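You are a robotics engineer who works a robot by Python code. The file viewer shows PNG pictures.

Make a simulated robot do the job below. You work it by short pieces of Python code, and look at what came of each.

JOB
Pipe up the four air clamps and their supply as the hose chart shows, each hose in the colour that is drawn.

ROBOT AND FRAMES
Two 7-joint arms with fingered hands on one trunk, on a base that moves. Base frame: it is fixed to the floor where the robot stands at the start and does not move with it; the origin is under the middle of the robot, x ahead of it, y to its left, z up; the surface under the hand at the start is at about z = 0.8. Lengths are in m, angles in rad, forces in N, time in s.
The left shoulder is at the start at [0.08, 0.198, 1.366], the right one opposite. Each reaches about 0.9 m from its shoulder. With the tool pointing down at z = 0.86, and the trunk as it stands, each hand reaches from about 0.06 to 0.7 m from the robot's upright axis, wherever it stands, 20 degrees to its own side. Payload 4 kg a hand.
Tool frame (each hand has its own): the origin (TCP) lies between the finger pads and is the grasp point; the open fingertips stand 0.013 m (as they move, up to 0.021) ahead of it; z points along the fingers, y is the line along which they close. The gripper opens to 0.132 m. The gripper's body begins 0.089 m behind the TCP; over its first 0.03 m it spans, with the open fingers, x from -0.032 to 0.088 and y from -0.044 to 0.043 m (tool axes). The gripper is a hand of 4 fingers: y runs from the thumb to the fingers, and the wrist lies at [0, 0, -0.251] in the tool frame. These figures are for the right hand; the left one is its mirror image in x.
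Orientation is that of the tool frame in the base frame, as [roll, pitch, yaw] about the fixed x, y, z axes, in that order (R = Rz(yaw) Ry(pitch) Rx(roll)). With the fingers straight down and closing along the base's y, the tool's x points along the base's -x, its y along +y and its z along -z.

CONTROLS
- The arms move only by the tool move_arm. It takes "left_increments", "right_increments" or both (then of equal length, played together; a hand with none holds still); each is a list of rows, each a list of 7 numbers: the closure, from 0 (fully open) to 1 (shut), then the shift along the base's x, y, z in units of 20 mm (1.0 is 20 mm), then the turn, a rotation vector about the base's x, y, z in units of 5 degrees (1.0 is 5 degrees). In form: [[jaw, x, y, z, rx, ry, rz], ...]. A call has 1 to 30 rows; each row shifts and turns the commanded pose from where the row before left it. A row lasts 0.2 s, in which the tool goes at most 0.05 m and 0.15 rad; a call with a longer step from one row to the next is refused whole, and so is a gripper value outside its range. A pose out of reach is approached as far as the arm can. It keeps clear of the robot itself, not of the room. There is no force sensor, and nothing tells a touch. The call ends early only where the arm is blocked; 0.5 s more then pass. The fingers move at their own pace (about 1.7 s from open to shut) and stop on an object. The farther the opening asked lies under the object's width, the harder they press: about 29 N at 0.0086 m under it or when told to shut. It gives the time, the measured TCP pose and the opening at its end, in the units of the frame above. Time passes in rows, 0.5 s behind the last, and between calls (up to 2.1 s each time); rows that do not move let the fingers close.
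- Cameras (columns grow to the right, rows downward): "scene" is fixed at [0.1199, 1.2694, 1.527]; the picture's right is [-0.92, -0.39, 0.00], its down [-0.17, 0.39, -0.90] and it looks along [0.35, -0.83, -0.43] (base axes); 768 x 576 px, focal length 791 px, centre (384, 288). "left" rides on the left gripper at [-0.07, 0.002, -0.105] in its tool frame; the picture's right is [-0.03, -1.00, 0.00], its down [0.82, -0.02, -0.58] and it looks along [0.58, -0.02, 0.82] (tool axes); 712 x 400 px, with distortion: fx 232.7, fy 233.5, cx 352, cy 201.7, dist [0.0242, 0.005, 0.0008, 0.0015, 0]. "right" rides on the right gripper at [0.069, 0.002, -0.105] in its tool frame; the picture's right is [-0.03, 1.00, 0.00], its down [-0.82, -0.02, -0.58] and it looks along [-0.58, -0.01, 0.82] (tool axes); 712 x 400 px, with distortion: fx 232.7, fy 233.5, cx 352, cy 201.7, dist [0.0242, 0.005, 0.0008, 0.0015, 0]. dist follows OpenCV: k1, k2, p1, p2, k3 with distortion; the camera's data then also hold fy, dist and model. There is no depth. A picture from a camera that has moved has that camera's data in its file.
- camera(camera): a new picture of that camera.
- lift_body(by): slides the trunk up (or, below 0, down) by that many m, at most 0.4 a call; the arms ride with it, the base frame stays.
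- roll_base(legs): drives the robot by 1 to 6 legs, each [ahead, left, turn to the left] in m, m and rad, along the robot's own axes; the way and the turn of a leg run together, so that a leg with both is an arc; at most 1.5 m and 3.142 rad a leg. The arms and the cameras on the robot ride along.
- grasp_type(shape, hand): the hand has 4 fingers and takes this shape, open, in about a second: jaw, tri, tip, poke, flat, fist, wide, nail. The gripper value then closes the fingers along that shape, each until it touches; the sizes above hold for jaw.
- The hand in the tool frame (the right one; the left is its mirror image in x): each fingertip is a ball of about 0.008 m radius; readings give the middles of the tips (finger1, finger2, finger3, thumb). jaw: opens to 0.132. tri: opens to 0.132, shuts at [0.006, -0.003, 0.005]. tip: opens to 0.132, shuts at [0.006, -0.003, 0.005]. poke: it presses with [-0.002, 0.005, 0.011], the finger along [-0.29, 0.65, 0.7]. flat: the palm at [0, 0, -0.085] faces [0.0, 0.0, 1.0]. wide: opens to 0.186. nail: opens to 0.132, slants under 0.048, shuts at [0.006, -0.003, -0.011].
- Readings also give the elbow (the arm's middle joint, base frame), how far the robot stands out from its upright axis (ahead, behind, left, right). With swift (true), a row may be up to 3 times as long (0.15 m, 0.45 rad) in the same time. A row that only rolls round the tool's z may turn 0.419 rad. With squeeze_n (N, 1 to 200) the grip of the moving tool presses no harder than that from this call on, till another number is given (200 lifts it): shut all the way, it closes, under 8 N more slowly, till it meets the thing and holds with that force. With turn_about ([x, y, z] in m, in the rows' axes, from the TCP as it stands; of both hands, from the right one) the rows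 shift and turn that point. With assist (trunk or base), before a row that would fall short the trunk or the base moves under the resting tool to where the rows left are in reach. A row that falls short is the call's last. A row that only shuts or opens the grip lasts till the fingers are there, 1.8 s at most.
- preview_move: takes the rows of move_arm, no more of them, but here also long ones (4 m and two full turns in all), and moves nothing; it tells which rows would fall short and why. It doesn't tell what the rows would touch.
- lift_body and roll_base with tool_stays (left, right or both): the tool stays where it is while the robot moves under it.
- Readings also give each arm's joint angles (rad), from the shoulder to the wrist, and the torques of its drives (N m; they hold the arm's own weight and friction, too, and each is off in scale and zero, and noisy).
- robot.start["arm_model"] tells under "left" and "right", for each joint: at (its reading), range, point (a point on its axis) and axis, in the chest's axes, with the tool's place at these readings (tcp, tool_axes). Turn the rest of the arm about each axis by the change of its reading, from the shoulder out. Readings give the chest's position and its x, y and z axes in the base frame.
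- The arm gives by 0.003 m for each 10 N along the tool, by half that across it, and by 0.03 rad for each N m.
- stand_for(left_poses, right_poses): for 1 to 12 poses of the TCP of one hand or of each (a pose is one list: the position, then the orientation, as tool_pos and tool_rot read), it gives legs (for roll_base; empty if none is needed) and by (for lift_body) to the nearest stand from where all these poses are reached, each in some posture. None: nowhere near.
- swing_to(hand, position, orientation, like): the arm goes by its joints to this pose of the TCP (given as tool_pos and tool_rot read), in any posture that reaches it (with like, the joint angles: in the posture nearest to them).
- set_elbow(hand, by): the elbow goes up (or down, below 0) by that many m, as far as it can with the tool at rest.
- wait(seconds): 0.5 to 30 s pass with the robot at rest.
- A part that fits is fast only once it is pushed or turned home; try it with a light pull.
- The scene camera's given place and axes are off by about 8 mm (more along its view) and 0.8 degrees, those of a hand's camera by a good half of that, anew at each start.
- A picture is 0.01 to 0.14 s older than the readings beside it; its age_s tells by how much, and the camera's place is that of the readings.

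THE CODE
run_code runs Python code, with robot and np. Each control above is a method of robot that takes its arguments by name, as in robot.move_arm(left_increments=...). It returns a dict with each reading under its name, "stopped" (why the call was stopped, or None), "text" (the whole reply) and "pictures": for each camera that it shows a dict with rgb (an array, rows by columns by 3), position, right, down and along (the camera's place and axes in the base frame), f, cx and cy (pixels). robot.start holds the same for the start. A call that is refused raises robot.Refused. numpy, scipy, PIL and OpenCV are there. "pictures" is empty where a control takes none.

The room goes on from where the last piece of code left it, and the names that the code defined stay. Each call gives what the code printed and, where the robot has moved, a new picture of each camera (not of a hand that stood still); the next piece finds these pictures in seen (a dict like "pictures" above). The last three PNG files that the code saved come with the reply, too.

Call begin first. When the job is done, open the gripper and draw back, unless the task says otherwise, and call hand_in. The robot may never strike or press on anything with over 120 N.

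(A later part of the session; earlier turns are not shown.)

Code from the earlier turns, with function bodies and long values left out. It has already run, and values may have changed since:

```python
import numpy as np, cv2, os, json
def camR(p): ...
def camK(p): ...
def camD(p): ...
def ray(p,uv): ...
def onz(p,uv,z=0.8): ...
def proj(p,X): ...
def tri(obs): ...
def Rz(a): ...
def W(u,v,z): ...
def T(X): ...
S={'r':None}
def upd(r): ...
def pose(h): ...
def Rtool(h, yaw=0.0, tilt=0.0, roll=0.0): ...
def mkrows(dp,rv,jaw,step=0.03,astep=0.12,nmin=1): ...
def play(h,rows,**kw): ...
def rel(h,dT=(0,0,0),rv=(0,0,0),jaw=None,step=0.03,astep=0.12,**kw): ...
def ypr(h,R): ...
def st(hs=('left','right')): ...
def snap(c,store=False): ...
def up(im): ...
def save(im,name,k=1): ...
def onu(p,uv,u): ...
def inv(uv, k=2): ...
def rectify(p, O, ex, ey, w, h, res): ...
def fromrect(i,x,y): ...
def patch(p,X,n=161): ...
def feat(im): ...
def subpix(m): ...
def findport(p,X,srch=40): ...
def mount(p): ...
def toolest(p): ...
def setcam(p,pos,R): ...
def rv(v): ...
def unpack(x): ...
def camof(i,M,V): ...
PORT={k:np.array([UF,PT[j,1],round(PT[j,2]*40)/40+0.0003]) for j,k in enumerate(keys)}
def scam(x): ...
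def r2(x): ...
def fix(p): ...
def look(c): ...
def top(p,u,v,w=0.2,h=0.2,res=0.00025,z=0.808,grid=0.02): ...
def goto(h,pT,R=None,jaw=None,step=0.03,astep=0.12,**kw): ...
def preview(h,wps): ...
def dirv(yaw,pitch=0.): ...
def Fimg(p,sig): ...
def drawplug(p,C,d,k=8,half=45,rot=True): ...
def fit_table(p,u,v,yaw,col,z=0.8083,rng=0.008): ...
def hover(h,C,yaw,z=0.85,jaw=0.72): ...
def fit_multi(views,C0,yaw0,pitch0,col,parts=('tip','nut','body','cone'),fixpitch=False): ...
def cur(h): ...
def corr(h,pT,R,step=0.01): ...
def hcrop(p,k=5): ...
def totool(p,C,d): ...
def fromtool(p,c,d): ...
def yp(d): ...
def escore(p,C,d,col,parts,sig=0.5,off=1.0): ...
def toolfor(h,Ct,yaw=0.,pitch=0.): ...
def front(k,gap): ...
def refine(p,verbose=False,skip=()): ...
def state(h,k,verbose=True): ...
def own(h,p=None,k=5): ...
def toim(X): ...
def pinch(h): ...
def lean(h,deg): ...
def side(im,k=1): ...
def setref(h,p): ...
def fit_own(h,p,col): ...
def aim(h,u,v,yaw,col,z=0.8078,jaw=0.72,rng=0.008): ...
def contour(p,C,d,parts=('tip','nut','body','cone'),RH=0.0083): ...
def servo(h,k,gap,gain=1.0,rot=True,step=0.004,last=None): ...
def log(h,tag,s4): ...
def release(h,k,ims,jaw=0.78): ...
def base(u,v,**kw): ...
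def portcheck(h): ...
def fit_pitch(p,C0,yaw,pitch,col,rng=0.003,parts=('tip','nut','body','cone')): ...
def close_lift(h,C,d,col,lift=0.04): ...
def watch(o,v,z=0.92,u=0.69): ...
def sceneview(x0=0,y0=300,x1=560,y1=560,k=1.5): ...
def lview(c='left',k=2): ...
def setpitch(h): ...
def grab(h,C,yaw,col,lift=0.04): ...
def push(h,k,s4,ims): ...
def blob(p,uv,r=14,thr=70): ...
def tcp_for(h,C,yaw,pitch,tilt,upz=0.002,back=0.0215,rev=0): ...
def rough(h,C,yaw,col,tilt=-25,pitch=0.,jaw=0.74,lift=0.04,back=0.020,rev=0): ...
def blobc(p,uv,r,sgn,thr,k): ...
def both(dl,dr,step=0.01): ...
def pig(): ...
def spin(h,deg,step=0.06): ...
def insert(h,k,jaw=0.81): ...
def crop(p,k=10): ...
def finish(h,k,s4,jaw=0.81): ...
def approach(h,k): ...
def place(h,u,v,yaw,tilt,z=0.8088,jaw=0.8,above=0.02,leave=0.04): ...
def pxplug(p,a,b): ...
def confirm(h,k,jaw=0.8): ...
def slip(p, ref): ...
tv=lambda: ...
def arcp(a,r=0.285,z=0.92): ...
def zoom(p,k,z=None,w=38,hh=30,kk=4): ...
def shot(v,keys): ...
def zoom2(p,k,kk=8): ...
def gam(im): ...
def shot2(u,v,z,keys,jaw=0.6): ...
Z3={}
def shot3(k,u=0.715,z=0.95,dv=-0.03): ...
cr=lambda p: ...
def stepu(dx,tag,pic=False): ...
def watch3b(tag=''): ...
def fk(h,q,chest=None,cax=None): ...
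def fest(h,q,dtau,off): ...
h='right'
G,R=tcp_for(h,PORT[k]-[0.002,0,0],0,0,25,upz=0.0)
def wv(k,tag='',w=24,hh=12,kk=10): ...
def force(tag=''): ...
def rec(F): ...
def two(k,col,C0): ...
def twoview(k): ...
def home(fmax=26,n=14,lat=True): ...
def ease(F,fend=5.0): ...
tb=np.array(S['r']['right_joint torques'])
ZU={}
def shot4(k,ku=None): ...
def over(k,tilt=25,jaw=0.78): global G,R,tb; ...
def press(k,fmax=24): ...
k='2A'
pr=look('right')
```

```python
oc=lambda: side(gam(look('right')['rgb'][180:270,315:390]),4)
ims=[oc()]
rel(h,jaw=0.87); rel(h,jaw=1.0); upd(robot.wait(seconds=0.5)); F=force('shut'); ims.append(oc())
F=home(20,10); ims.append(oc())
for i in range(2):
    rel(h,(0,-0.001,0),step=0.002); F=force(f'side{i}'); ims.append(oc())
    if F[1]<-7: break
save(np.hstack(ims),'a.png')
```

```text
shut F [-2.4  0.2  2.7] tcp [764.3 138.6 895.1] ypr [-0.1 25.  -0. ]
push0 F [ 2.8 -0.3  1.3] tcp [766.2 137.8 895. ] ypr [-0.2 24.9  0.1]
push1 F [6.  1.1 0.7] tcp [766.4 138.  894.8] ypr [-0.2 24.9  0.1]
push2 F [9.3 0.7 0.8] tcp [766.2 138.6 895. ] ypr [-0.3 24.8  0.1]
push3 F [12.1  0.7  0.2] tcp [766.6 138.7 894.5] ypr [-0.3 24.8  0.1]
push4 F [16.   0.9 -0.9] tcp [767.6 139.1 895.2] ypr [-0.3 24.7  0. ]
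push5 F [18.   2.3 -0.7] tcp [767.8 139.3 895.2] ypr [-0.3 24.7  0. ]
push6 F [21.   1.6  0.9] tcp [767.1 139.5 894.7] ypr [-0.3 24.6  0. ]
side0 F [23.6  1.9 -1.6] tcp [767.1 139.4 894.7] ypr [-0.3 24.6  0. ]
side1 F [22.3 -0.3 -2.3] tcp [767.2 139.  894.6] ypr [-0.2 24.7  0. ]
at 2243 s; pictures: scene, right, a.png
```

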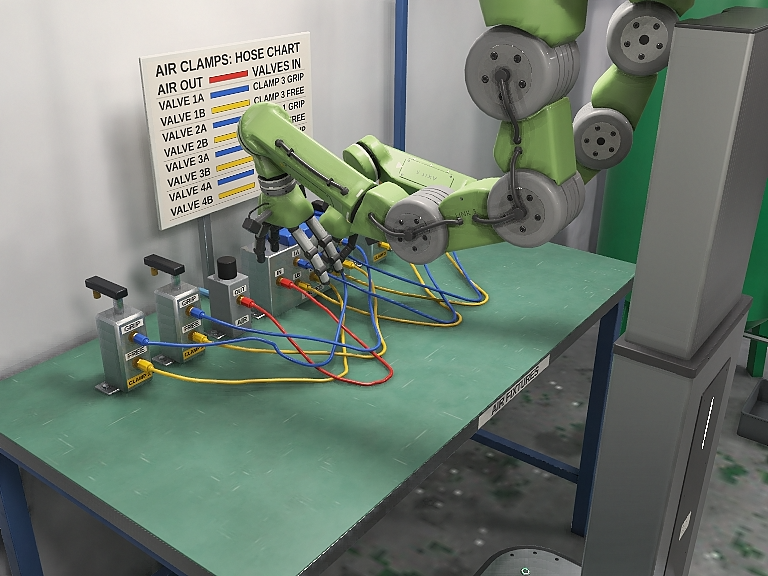

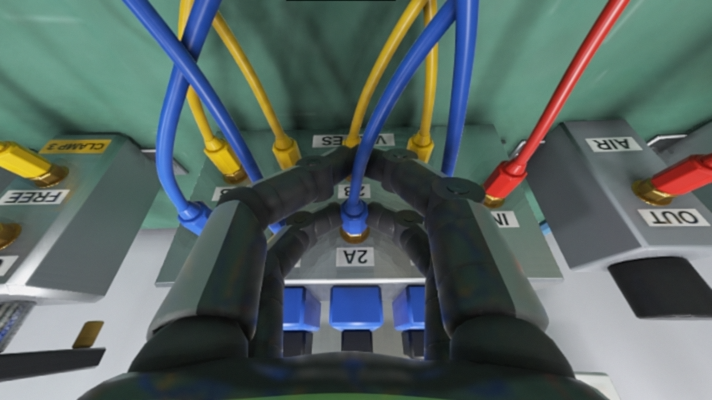

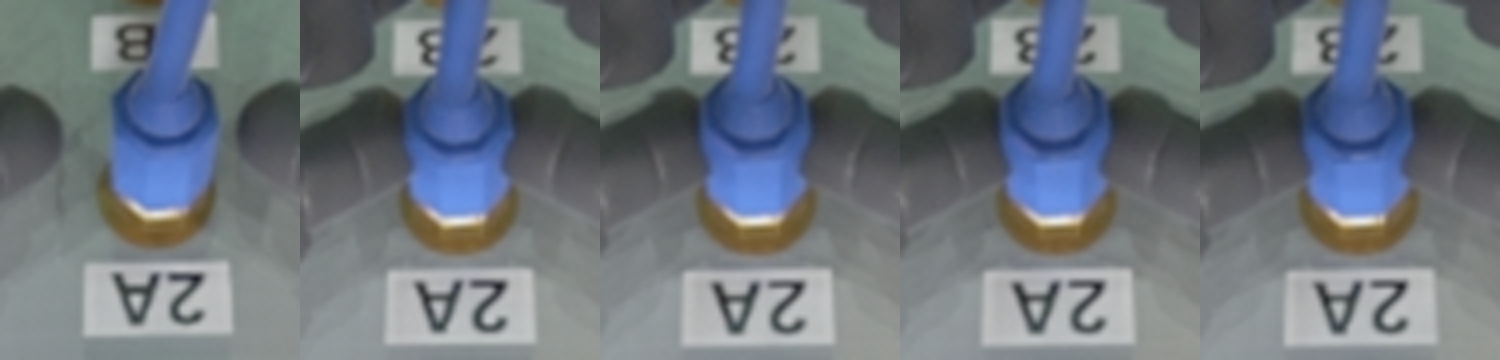

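```python
F=ease(F,fend=7.0)
rel(h,jaw=0.79); upd(robot.wait(seconds=0.7)); force('open'); print('w',S['r'][h+'_gripper_width']); ims=[oc()]
rel(h,(-0.002,0,0.02),step=0.005); force('up'); ims.append(oc()); rel(h,(-0.025,0,0.055),step=0.015)
save(np.hstack(ims),'a.png')
goto('left',(0.64,0.40,1.0),Rtool('left',-90,15),step=0.03)
k='1A'; over(k,jaw=0.8)
pr=look('right'); save(side(gam(pr['rgb'][120:330,230:480]),4),'b.png')
```

```text
ease0 F [14.2 -1.2  1.1] tcp [766.9 138.9 894.8] ypr [-0.  24.8  0. ]
ease1 F [ 8.3 -2.2  2.8] tcp [766.  137.8 894.9] ypr [-0.  24.8  0. ]
ease2 F [ 5.7 -1.2  3.8] tcp [765.9 137.8 895.2] ypr [-0.  24.8  0. ]
open F [-2.  -0.1 -0.6] tcp [770.4 137.9 897.7] ypr [-0.3 25.  -0.1]
w 0.0268
up F [-0.9 -0.5  0.8] tcp [767.5 138.3 917.6] ypr [-0.2 25.   0. ]
1A at [0.7635 0.1864 0.8959] want [0.7637 0.1871 0.8972]
down F [-1.3 -1.   0.9] tcp [763.3 186.  895.4] ypr [-0.2 24.9  0. ]
at 2257 s; pictures: scene, right, left, a.png, b.png
```

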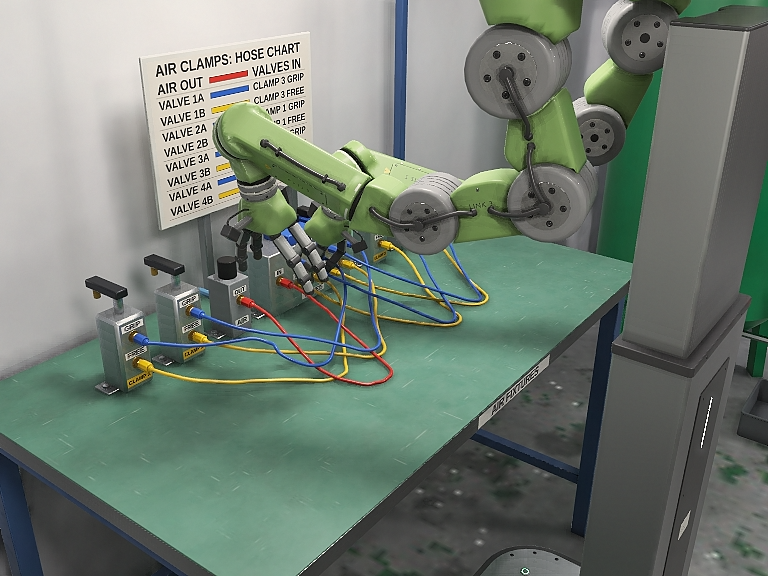

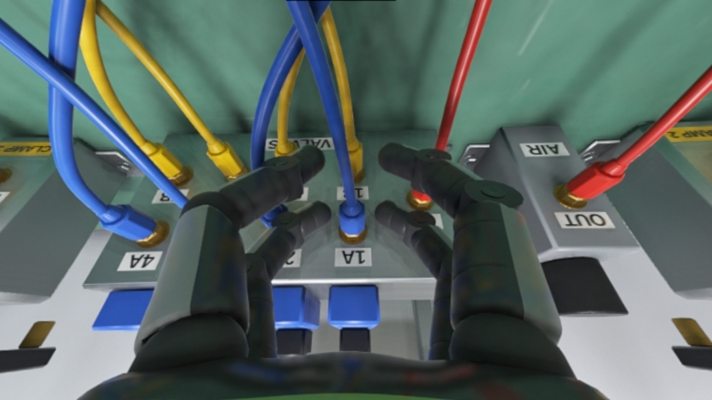

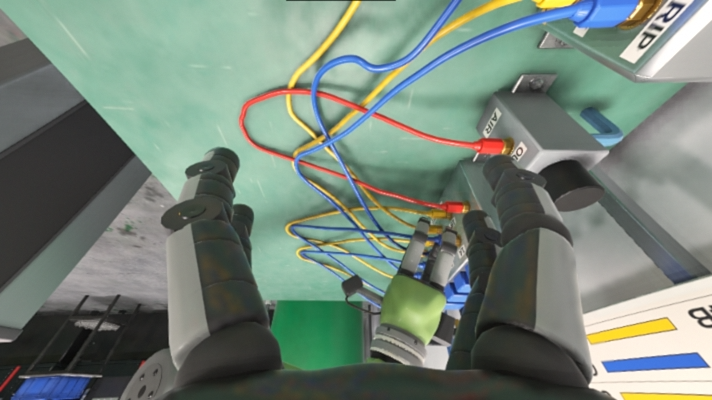

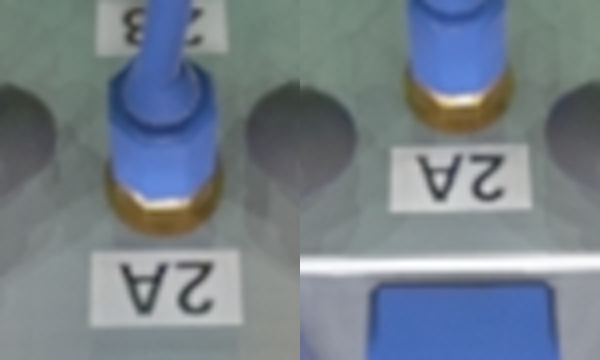

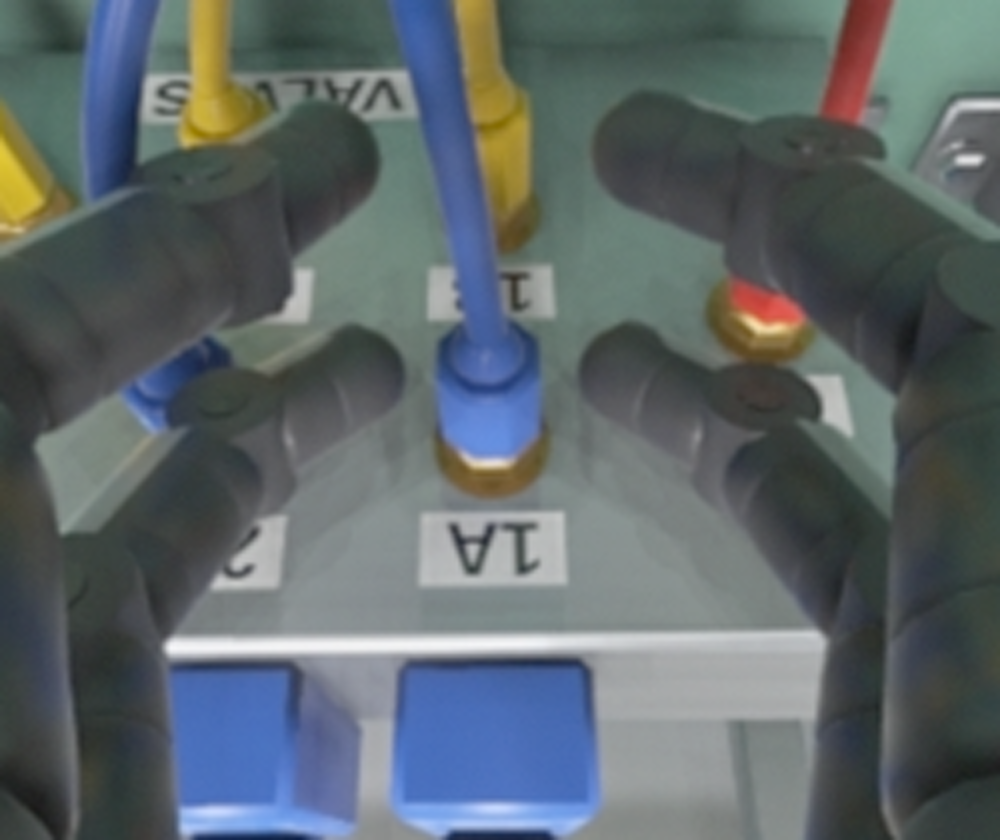

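```python
rel(h,(0,0.0003,0.0015),step=0.002)
save(press('1A',22),'c.png')
goto('right',(0.66,0.10,0.995),Rtool('right',0,25),step=0.02)
goto('right',(0.58,-0.28,1.0),Rtool('right',0,25),step=0.03)
goto('left',(0.70,0.30,0.975),Rtool('left',-90,10),jaw=0.6,step=0.02)
shot3('IN',z=0.975)
for k,ku in (('1B','1A'),('2B','2A'),('3B','3A'),('4B','4A')): shot4(k,ku)
save(np.vstack([np.hstack([Z3['1B'],Z3['2B']]),np.hstack([Z3['3B'],Z3['4B']]),np.hstack([Z3['IN'],Z3['IN']*0])]),'a.png')
save(np.vstack([np.hstack([ZU['1A'],ZU['2A']]),np.hstack([ZU['3A'],ZU['4A']])]),'b.png')
```

```text
shut F [-1.6  0.   1.9] tcp [764.2 187.4 896.4] ypr [-0.2 24.8  0. ]
push0 F [2.9 0.2 1.7] tcp [762.2 187.4 896.5] ypr [-0.2 24.8  0. ]
push1 F [ 5.5 -0.3  2.4] tcp [762.4 187.5 896.3] ypr [-0.1 24.8  0.1]
push2 F [11.   0.3  1.1] tcp [763.2 187.9 898.4] ypr [-0.2 24.8  0. ]
push3 F [15.3  0.5  0.8] tcp [763.6 187.5 898.3] ypr [-0.2 24.8 -0.1]
push4 F [18.1  1.7 -0. ] tcp [764.2 185.9 895.5] ypr [-0.3 24.8 -0.1]
push5 F [23.1  1.5 -1.1] tcp [764.6 185.9 895.3] ypr [-0.3 24.8 -0.1]
ease0 F [17.8  1.  -0.4] tcp [764.4 185.8 895.3] ypr [-0.3 24.8 -0.1]
ease1 F [10.7 -0.   0. ] tcp [764.  185.7 895.3] ypr [-0.1 24.9 -0.1]
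ease2 F [ 6.8 -0.9  2.2] tcp [763.8 185.6 895.5] ypr [-0.1 24.9 -0.1]
open F [-0.1 -0.3  0.1] tcp [766.  187.1 898.4] ypr [-0.2 25.2 -0.1]
w 0.0288
up F [-1.  -0.8  0.8] tcp [764.9 187.3 917.7] ypr [-0.3 25.2 -0.1]
at 2289 s; pictures: scene, right, left, c.png, a.png, b.png
```

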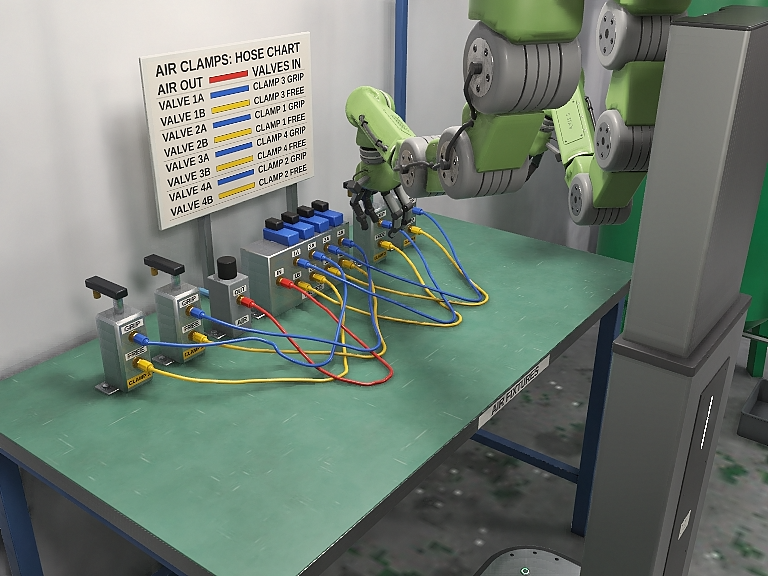

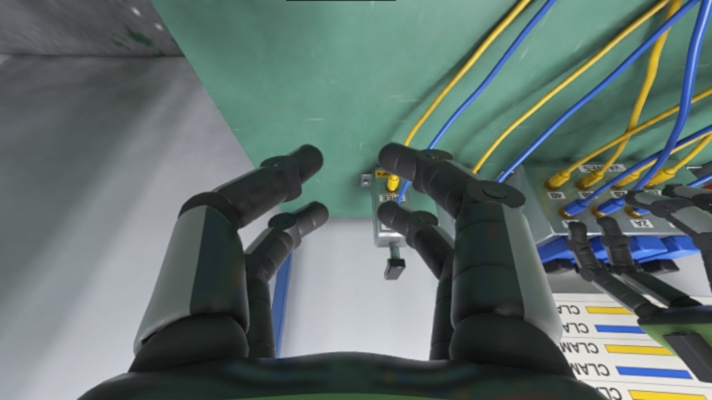

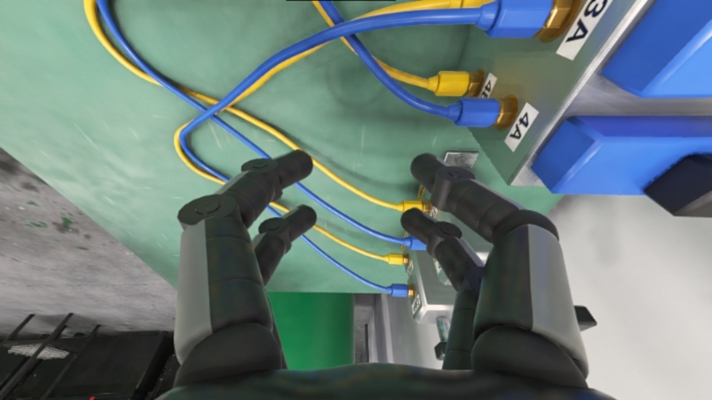

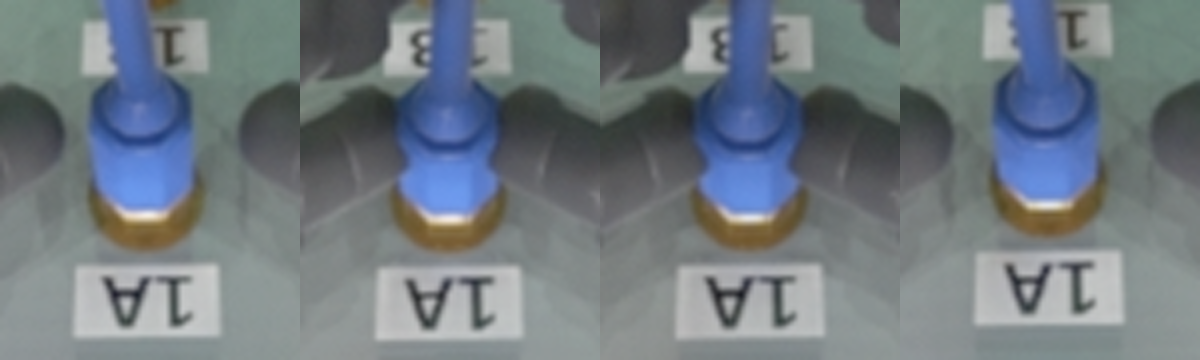

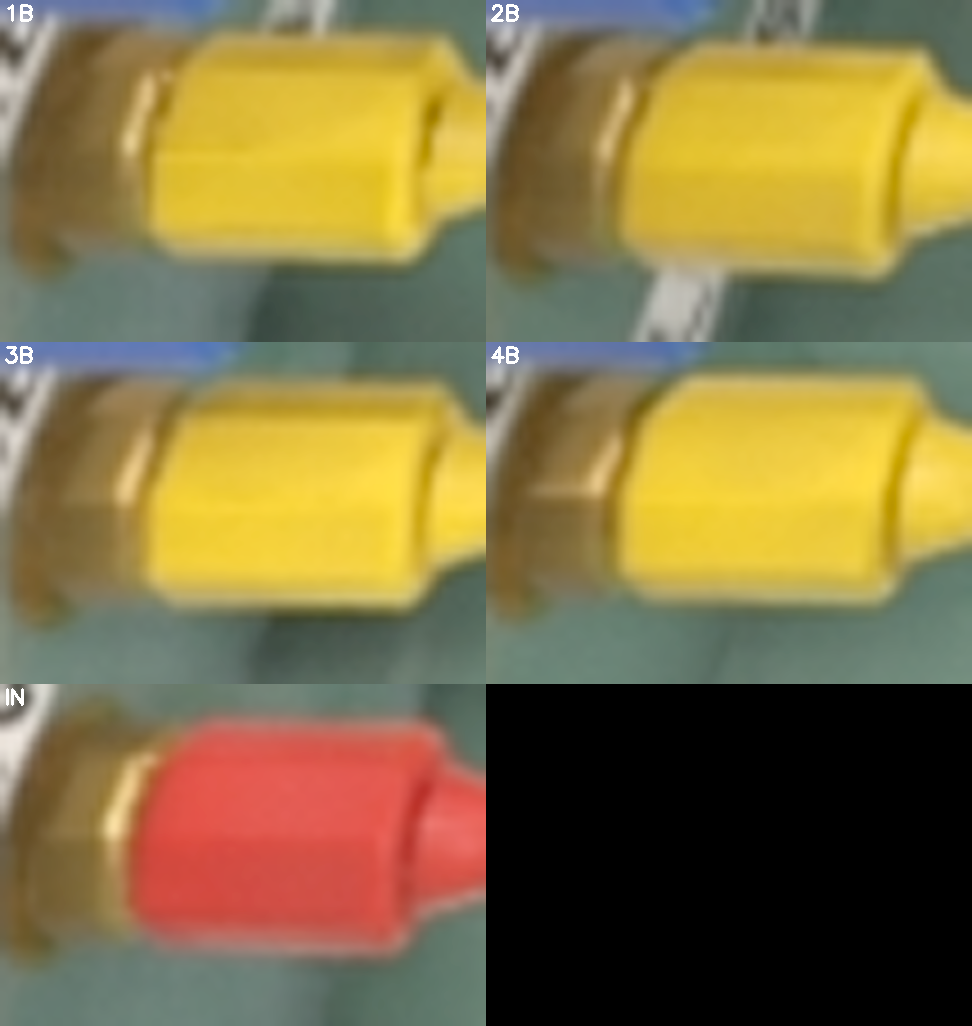

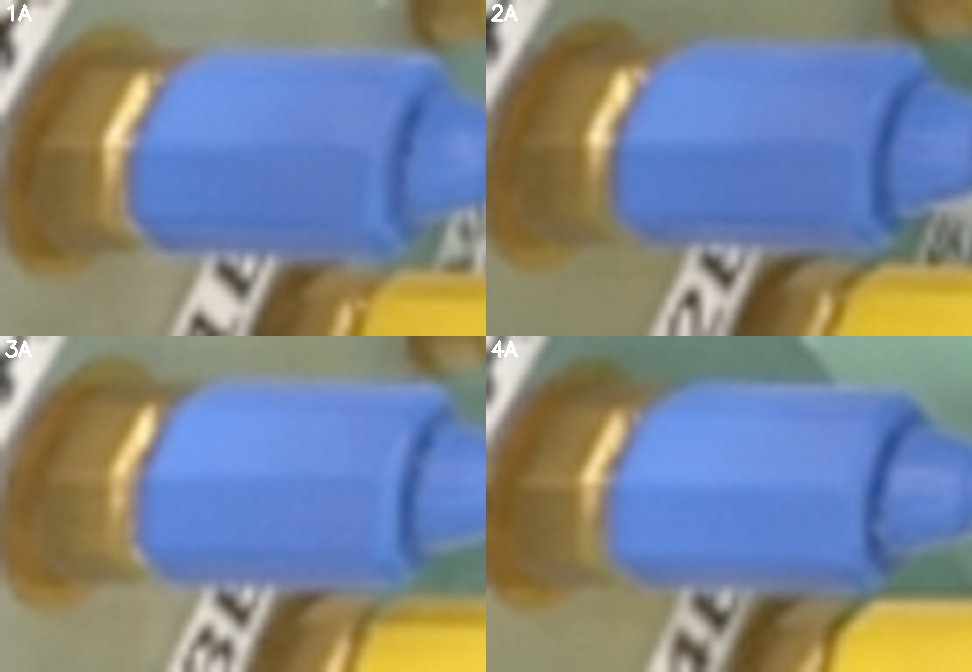

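```python
goto('left',(0.67,0.10,0.985),Rtool('left',-90,10),step=0.02)
base(0.166,-0.03); st()
for k,ku in (('C3F','C3G'),('C4F','C4G')): shot4(k,ku)
save(np.vstack([np.hstack([Z3['C3F'],Z3['C4F']]),np.hstack([ZU['C3G'],ZU['C4G']])]),'a.png')
```

```text
base [ 0.164  -0.0313] -0.4
left T [ 0.6705 -0.0994  0.9839] yaw,tilt,roll [-90.1   9.6  -0.2] w 0.0526 q [-0.469, 0.101, 0.911, 0.967, 2.363, 2.438, -0.401]
right T [ 0.5885 -0.4802  0.9976] yaw,tilt,roll [ 0.2 24.8  0.3] w 0.0288 q [0.801, -0.161, 0.606, 1.792, 2.515, 2.466, -0.037]
base [ 0.164  -0.0313] -0.4 chest z 1.3698 t 2293.0
at 2299 s; pictures: scene, right, left, a.png
```

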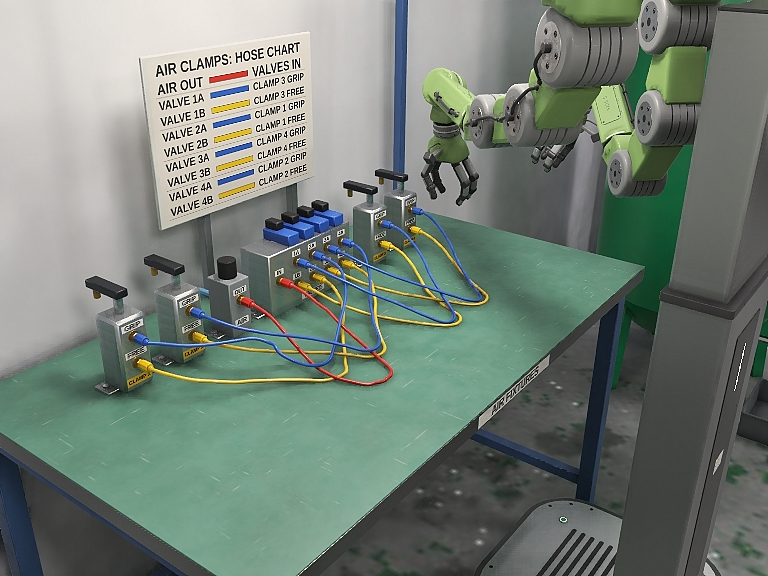

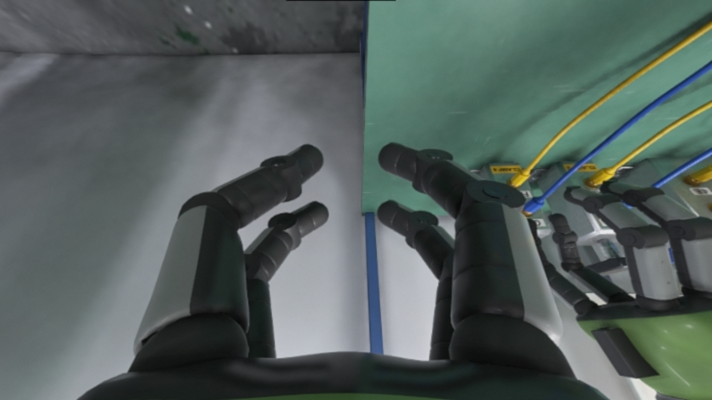

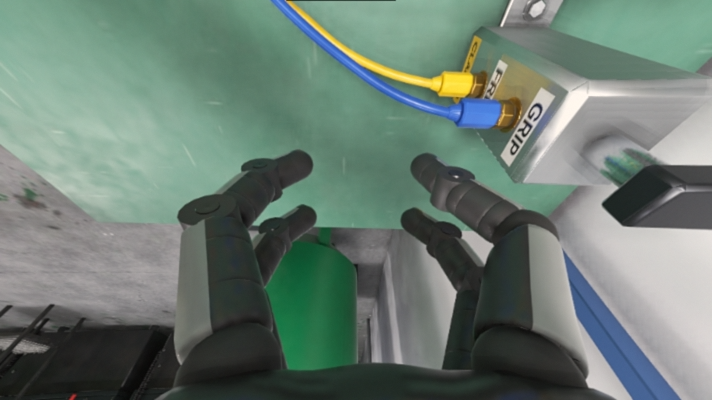

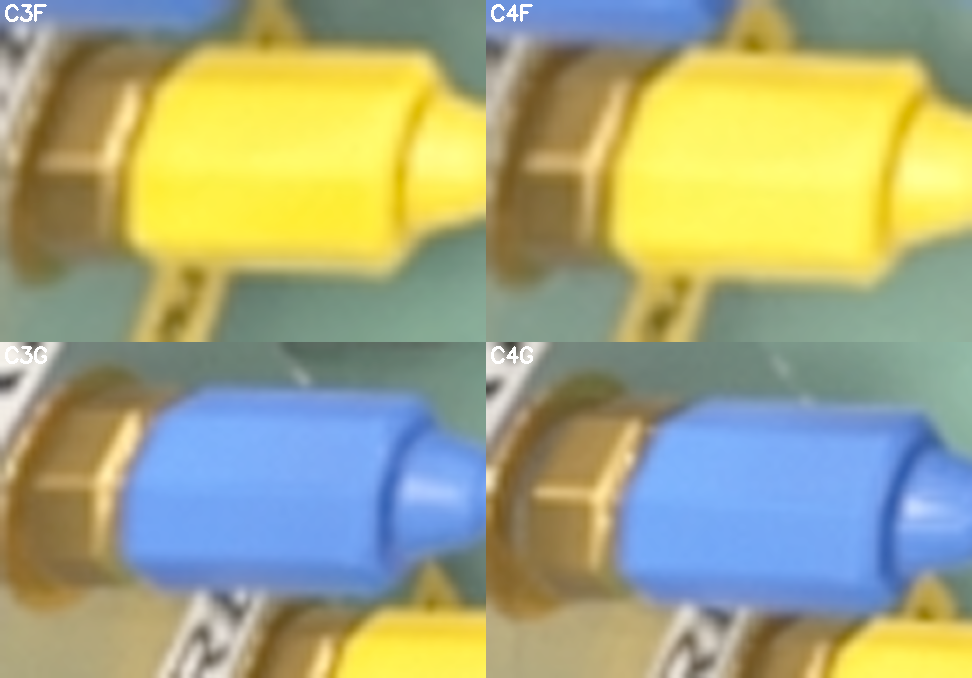

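```python
goto('left',(0.67,-0.15,0.985),Rtool('left',-90,10),step=0.02)
goto('left',(0.66,0.10,0.99),Rtool('left',-90,10),step=0.03)
h='right'; k='C4G'
goto(h,(0.68,-0.23,0.99),Rtool(h,0,25),step=0.03)
over(k,jaw=0.76)
pr=look('right'); save(side(gam(pr['rgb'][120:330,230:480]),4),'b.png')
```

```text
C4G at [ 0.7646 -0.2136  0.8963] want [ 0.7637 -0.2149  0.8972]
down F [-0.  -0.  -0.5] tcp [ 764.2 -214.   895.9] ypr [-0.2 24.9  0.1]
at 2311 s; pictures: scene, right, left, b.png
```

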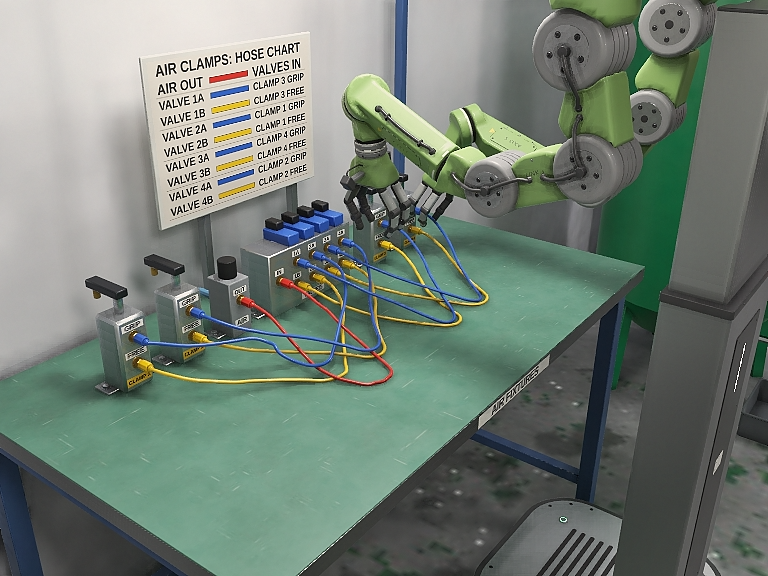

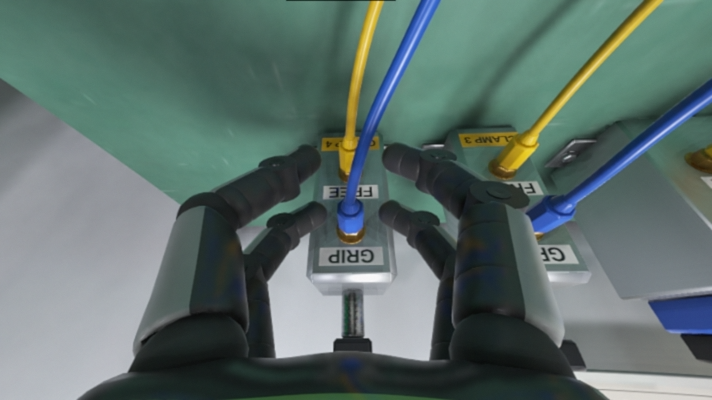

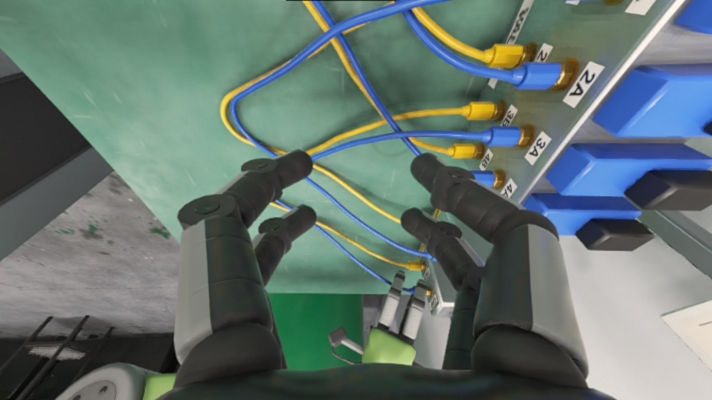

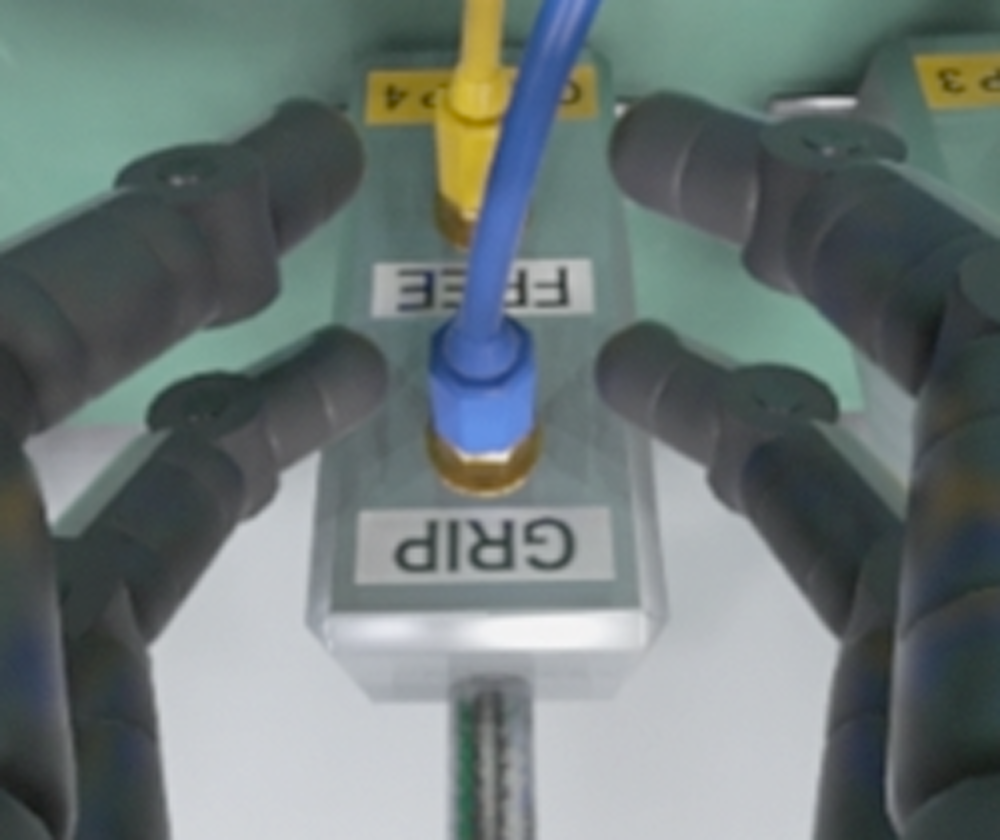

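```python
rel(h,(0,-0.0012,0.0012),step=0.002)
press('C4G',24)
goto('right',(0.66,-0.25,0.995),Rtool('right',0,25),step=0.02)
goto('right',(0.58,-0.48,1.0),Rtool('right',0,25),step=0.03)
goto('left',(0.68,-0.20,0.98),Rtool('left',-90,10),step=0.03)
shot4('C4F','C4G')
save(np.hstack([Z3['C4F'][:336],ZU['C4G']]),'a.png')
goto('left',(0.67,-0.20,0.99),Rtool('left',-90,10),step=0.02)
goto('left',(0.66,0.0,0.99),Rtool('left',-90,10),step=0.03)
base(0.166,0.40); st()
shot3('OUT',z=0.975)
for k,ku in (('C2F','C2G'),('C1F','C1G')): shot4(k,ku)
save(np.vstack([np.hstack([Z3['C2F'],Z3['C1F']]),np.hstack([ZU['C2G'],ZU['C1G']]),np.hstack([Z3['OUT'],Z3['OUT']*0])]),'b.png')
```

```text
shut F [-1.7  0.2  0.5] tcp [ 764.  -214.8  897.5] ypr [-0.2 25.2 -0.2]
push0 F [ 3.5  0.2 -1. ] tcp [ 764.8 -215.3  896.3] ypr [-0.1 25.  -0.2]
push1 F [ 7.7  0.7 -0.9] tcp [ 765.  -215.1  896.3] ypr [-0.2 25.  -0.1]
push2 F [11.6  1.  -1.5] tcp [ 763.5 -215.7  897.5] ypr [-0.2 24.9 -0.1]
push3 F [13.3  0.3 -2.1] tcp [ 765.6 -215.4  896.7] ypr [-0.2 24.9 -0.1]
push4 F [17.4  1.6 -3.4] tcp [ 767.2 -216.3  897.2] ypr [-0.3 24.9 -0.1]
push5 F [20.7  2.2 -4. ] tcp [ 767.5 -216.2  896.9] ypr [-0.4 24.9 -0. ]
push6 F [24.4  2.  -2.5] tcp [ 767.4 -215.2  898.3] ypr [-0.4 24.8  0. ]
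ease0 F [16.7  0.9 -0.1] tcp [ 767.2 -215.4  898.5] ypr [-0.3 24.8 -0. ]
ease1 F [10.4  2.3 -1. ] tcp [ 766.9 -215.2  898.4] ypr [-0.1 25.1 -0.1]
ease2 F [ 8.6  1.3 -0.7] tcp [ 766.4 -215.4  896.9] ypr [-0.1 25.1 -0.1]
ease3 F [ 6.4  0.4 -0.1] tcp [ 766.3 -215.5  897. ] ypr [-0.1 25.1 -0.1]
open F [ 0.7 -0.1 -1.1] tcp [ 768.6 -215.9  896.8] ypr [-0.1 25.  -0.2]
w 0.0279
up F [-1.  -0.4  0.2] tcp [ 766.1 -215.7  918.3] ypr [-0.1 25.  -0.2]
base [0.1695 0.377 ] -0.9
left T [0.662  0.4073 0.9893] yaw,tilt,roll [-89.9   9.7  -0.1] w 0.0526 q [-0.278, -0.131, 1.079, 1.077, 2.265, 2.588, -0.693]
right T [ 0.5869 -0.0739  1.0002] yaw,tilt,roll [-0.  24.9 -0.1] w 0.0279 q [0.819, -0.145, 0.571, 1.817, 2.517, 2.471, -0.054]
base [0.1695 0.377 ] -0.9 chest z 1.3715 t 2340.7
at 2350 s; pictures: scene, right, left, a.png, b.png
```

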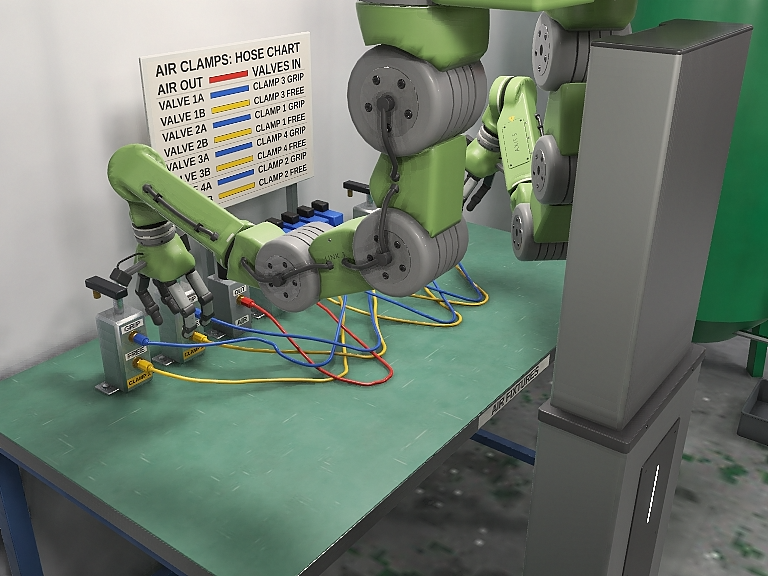

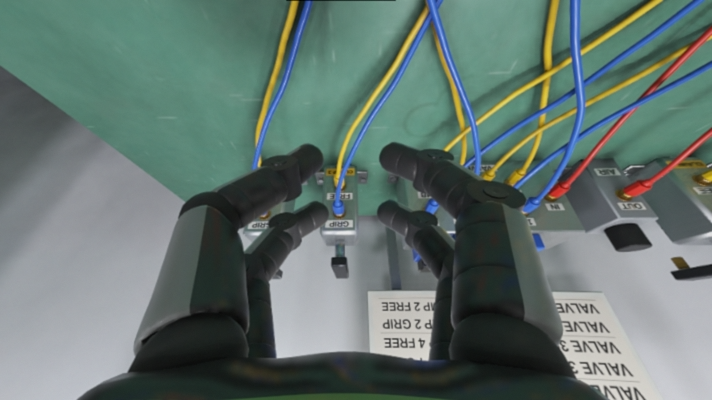

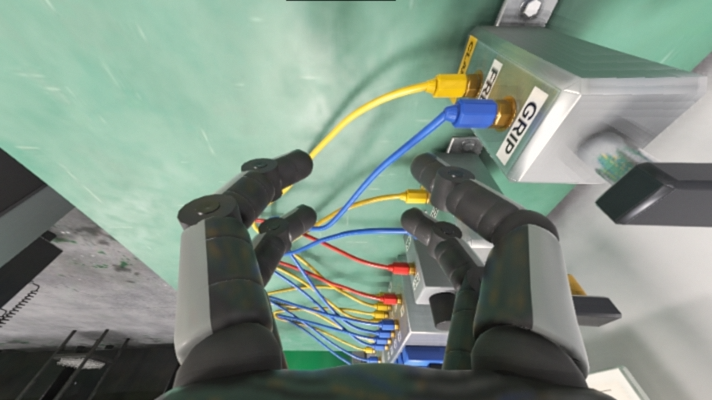

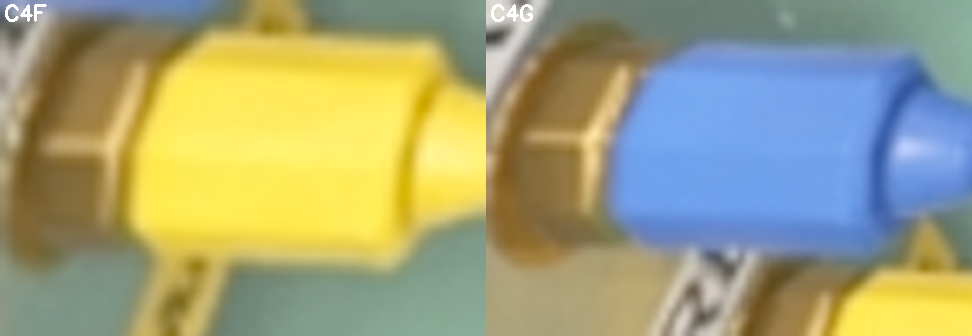

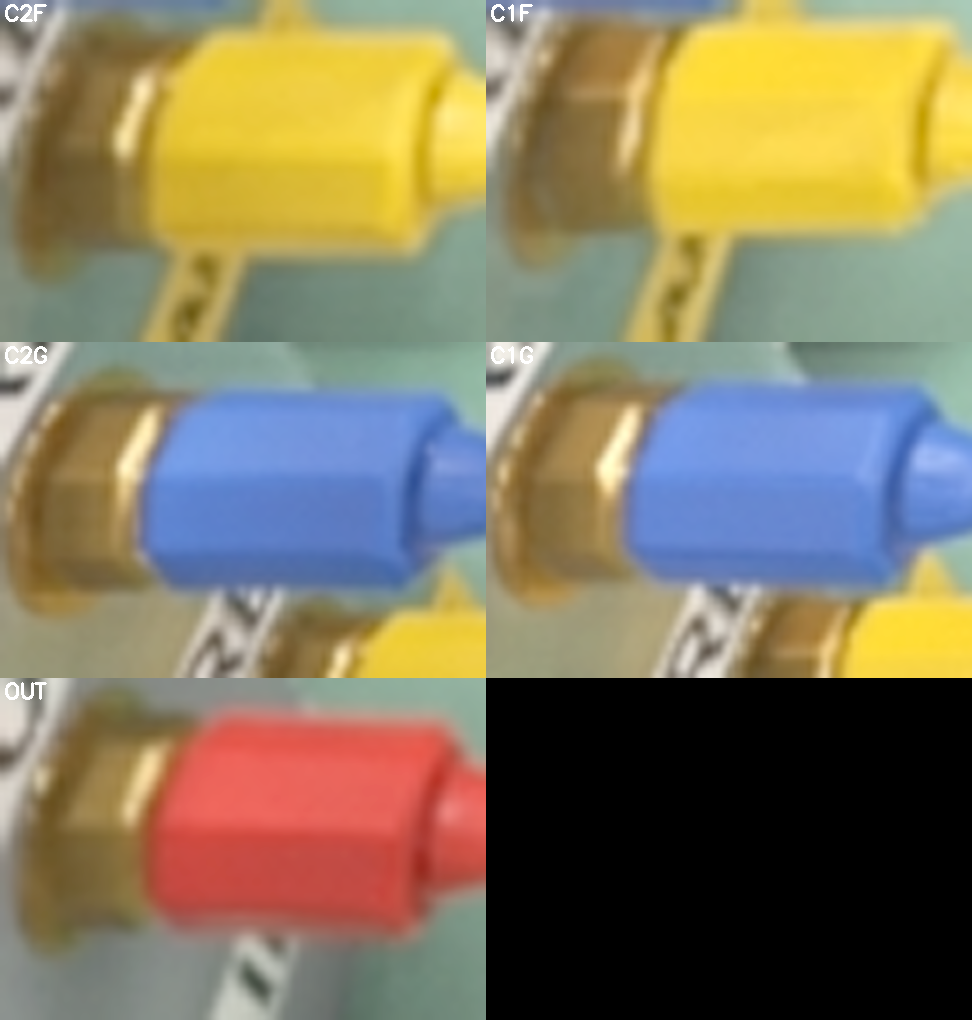

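```python
h='left'
goto(h,(0.66,0.555,0.995),Rtool(h,-90,10),step=0.02)
goto(h,(0.66,0.585,0.995),Rtool(h,0,25),jaw=0.7,step=0.02)
st(h)
def over_low(k,jaw=0.7):
    global tb,G,R
    G,R=tcp_for(h,PORT[k]-[0.002,0,0],0,0,25,upz=0.0)
    goto(h,G+[-0.03,0,0.135],R,jaw=jaw,step=0.025)
    goto(h,G+[-0.003,0,0.09],R,step=0.012); corr(h,G+[0,0,0.075],R,0.008)
    tb=np.array(S['r'][h+'_joint torques'])
    for dz in (0.05,0.025):
        corr(h,G+[0,0,dz],R,0.005); F=force('down')
        if np.linalg.norm(F)>7: print('RESIST'); return F
    q,Rc,p=corr(h,G,R,0.005); q,Rc,p=corr(h,G,R,0.003); print(k,'at',q,'want',G); return force('down')
k='C1F'; over_low(k)
pr=look(h); save(side(gam(pr['rgb'][120:330,230:480]),4),'b.png')
```

```text
left T [0.6574 0.5846 0.9951] yaw,tilt,roll [ 0.7 25.1 -0.1] w 0.0388 q [0.045, -0.393, 0.766, 1.834, 2.375, 2.208, 0.771]
base [0.1695 0.3772] -0.9 chest z 1.3698 t 2355.2
down F [-0.6 -0.1  0.2] tcp [762.8 586.3 896.9] ypr [ 0.2 24.6  0.2]
down F [-0.3  0.2  0.2] tcp [761.  584.4 871.5] ypr [ 0.  25.2 -0. ]
C1F at [0.7646 0.5838 0.8474] want [0.7637 0.5852 0.8472]
down F [ 0.3  0.3 -0.5] tcp [765.2 583.5 846.8] ypr [-0.1 25.2  0.1]
at 2364 s; pictures: scene, left, b.png
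```

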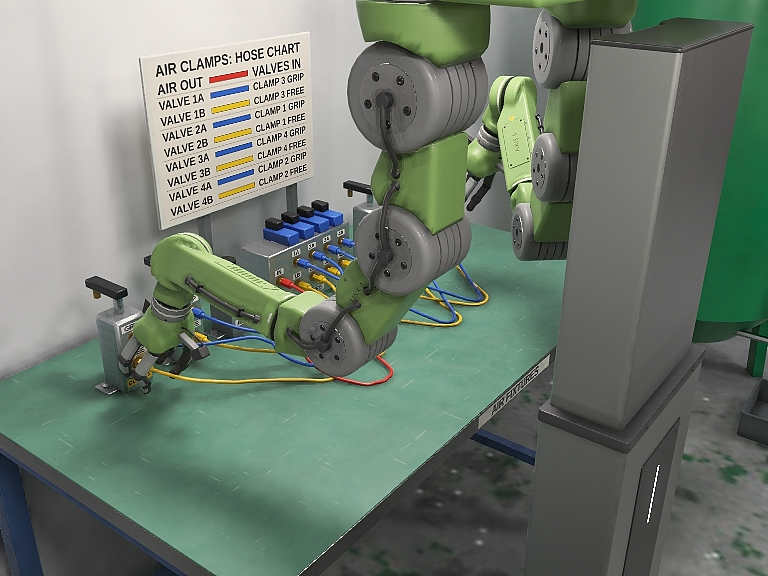

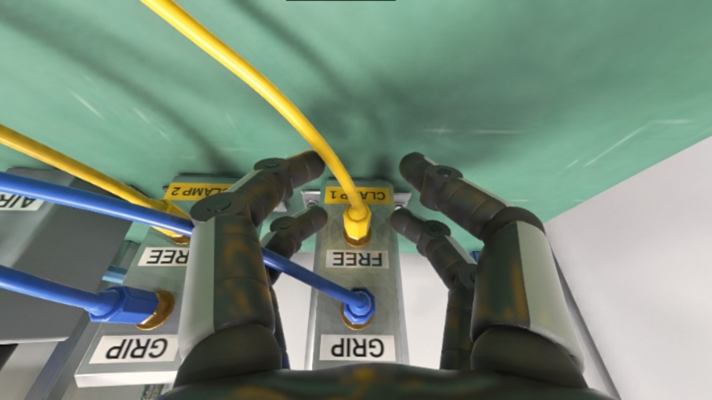

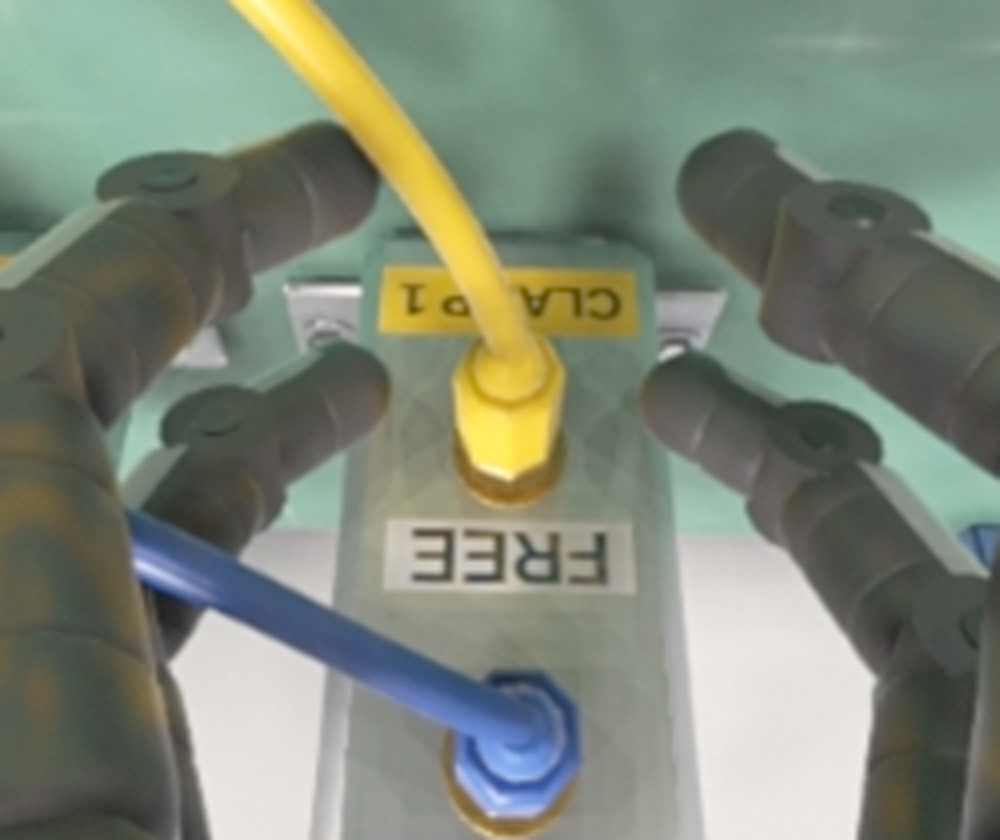

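```python
def press2(k,fmax=24,jaw=0.72):
    oc=lambda: side(gam(look(h)['rgb'][180:270,320:395]),4)
    ims=[oc()]
    rel(h,jaw=0.85); rel(h,jaw=1.0); upd(robot.wait(seconds=0.5)); F=force('shut'); ims.append(oc())
    F=home(fmax,10); ims.append(oc())
    F=ease(F,fend=7.0)
    rel(h,jaw=jaw); upd(robot.wait(seconds=0.7)); force('open'); print('w',S['r'][h+'_gripper_width']); ims.append(oc())
    return np.hstack(ims)
rel(h,(0,-0.0005,0.0005),step=0.002)
save(press2('C1F',jaw=0.7),'a.png')
for i in range(2):
    rel(h,(-0.002,0,0.025),step=0.005); F=force('up')
    assert np.linalg.norm(F)<7
k='C1G'; G,R=tcp_for(h,PORT[k]-[0.002,0,0],0,0,25,upz=0.0); q,Rc,p=corr(h,G,R,0.003); print(q,G); force('at')
pr=look(h); save(side(gam(pr['rgb'][120:330,230:480]),4),'b.png')
```

```text
shut F [-1.7  0.9 -0.2] tcp [764.4 583.9 847.1] ypr [-0.1 25.2  0.1]
push0 F [ 3.4 -1.4 -2.6] tcp [763.5 582.4 846.8] ypr [ 0.2 25.3  0.1]
push1 F [ 9.1 -0.8 -4.5] tcp [763.7 582.4 846.8] ypr [ 0.2 25.2  0.1]
push2 F [15.9  0.  -7.1] tcp [764.  582.4 846.5] ypr [ 0.1 25.  -0. ]
push3 F [21.2 -0.  -9.1] tcp [764.9 583.2 847.6] ypr [ 0.1 25.  -0. ]
push4 F [ 28.5  -1.5 -11.5] tcp [765.4 583.  847.4] ypr [ 0.2 25.  -0. ]
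ease0 F [17.4 -0.4 -7.3] tcp [765.2 583.1 847.5] ypr [ 0.1 25.1  0. ]
ease1 F [ 7.7 -1.2 -3.5] tcp [764.9 583.  847.7] ypr [ 0.2 25.1  0.1]
ease2 F [ 2.7 -1.  -2.1] tcp [764.7 583.1 847.8] ypr [ 0.1 25.2  0.1]
open F [ 0.1  0.2 -0.4] tcp [764.8 583.2 846. ] ypr [ 0.1 25.3  0.1]
w 0.0396
up F [-0.1  0.2 -0.6] tcp [764.1 582.4 871.4] ypr [ 0.1 25.3  0.1]
up F [-1.9  0.   1.2] tcp [762.3 583.3 896.8] ypr [ 0.1 25.3  0.1]
[0.7631 0.585  0.8963] [0.7637 0.5852 0.8972]
at F [-0.6  0.2  0.3] tcp [763.3 585.3 895.7] ypr [ 0.1 25.2  0.1]
at 2378 s; pictures: scene, left, a.png, b.png
```

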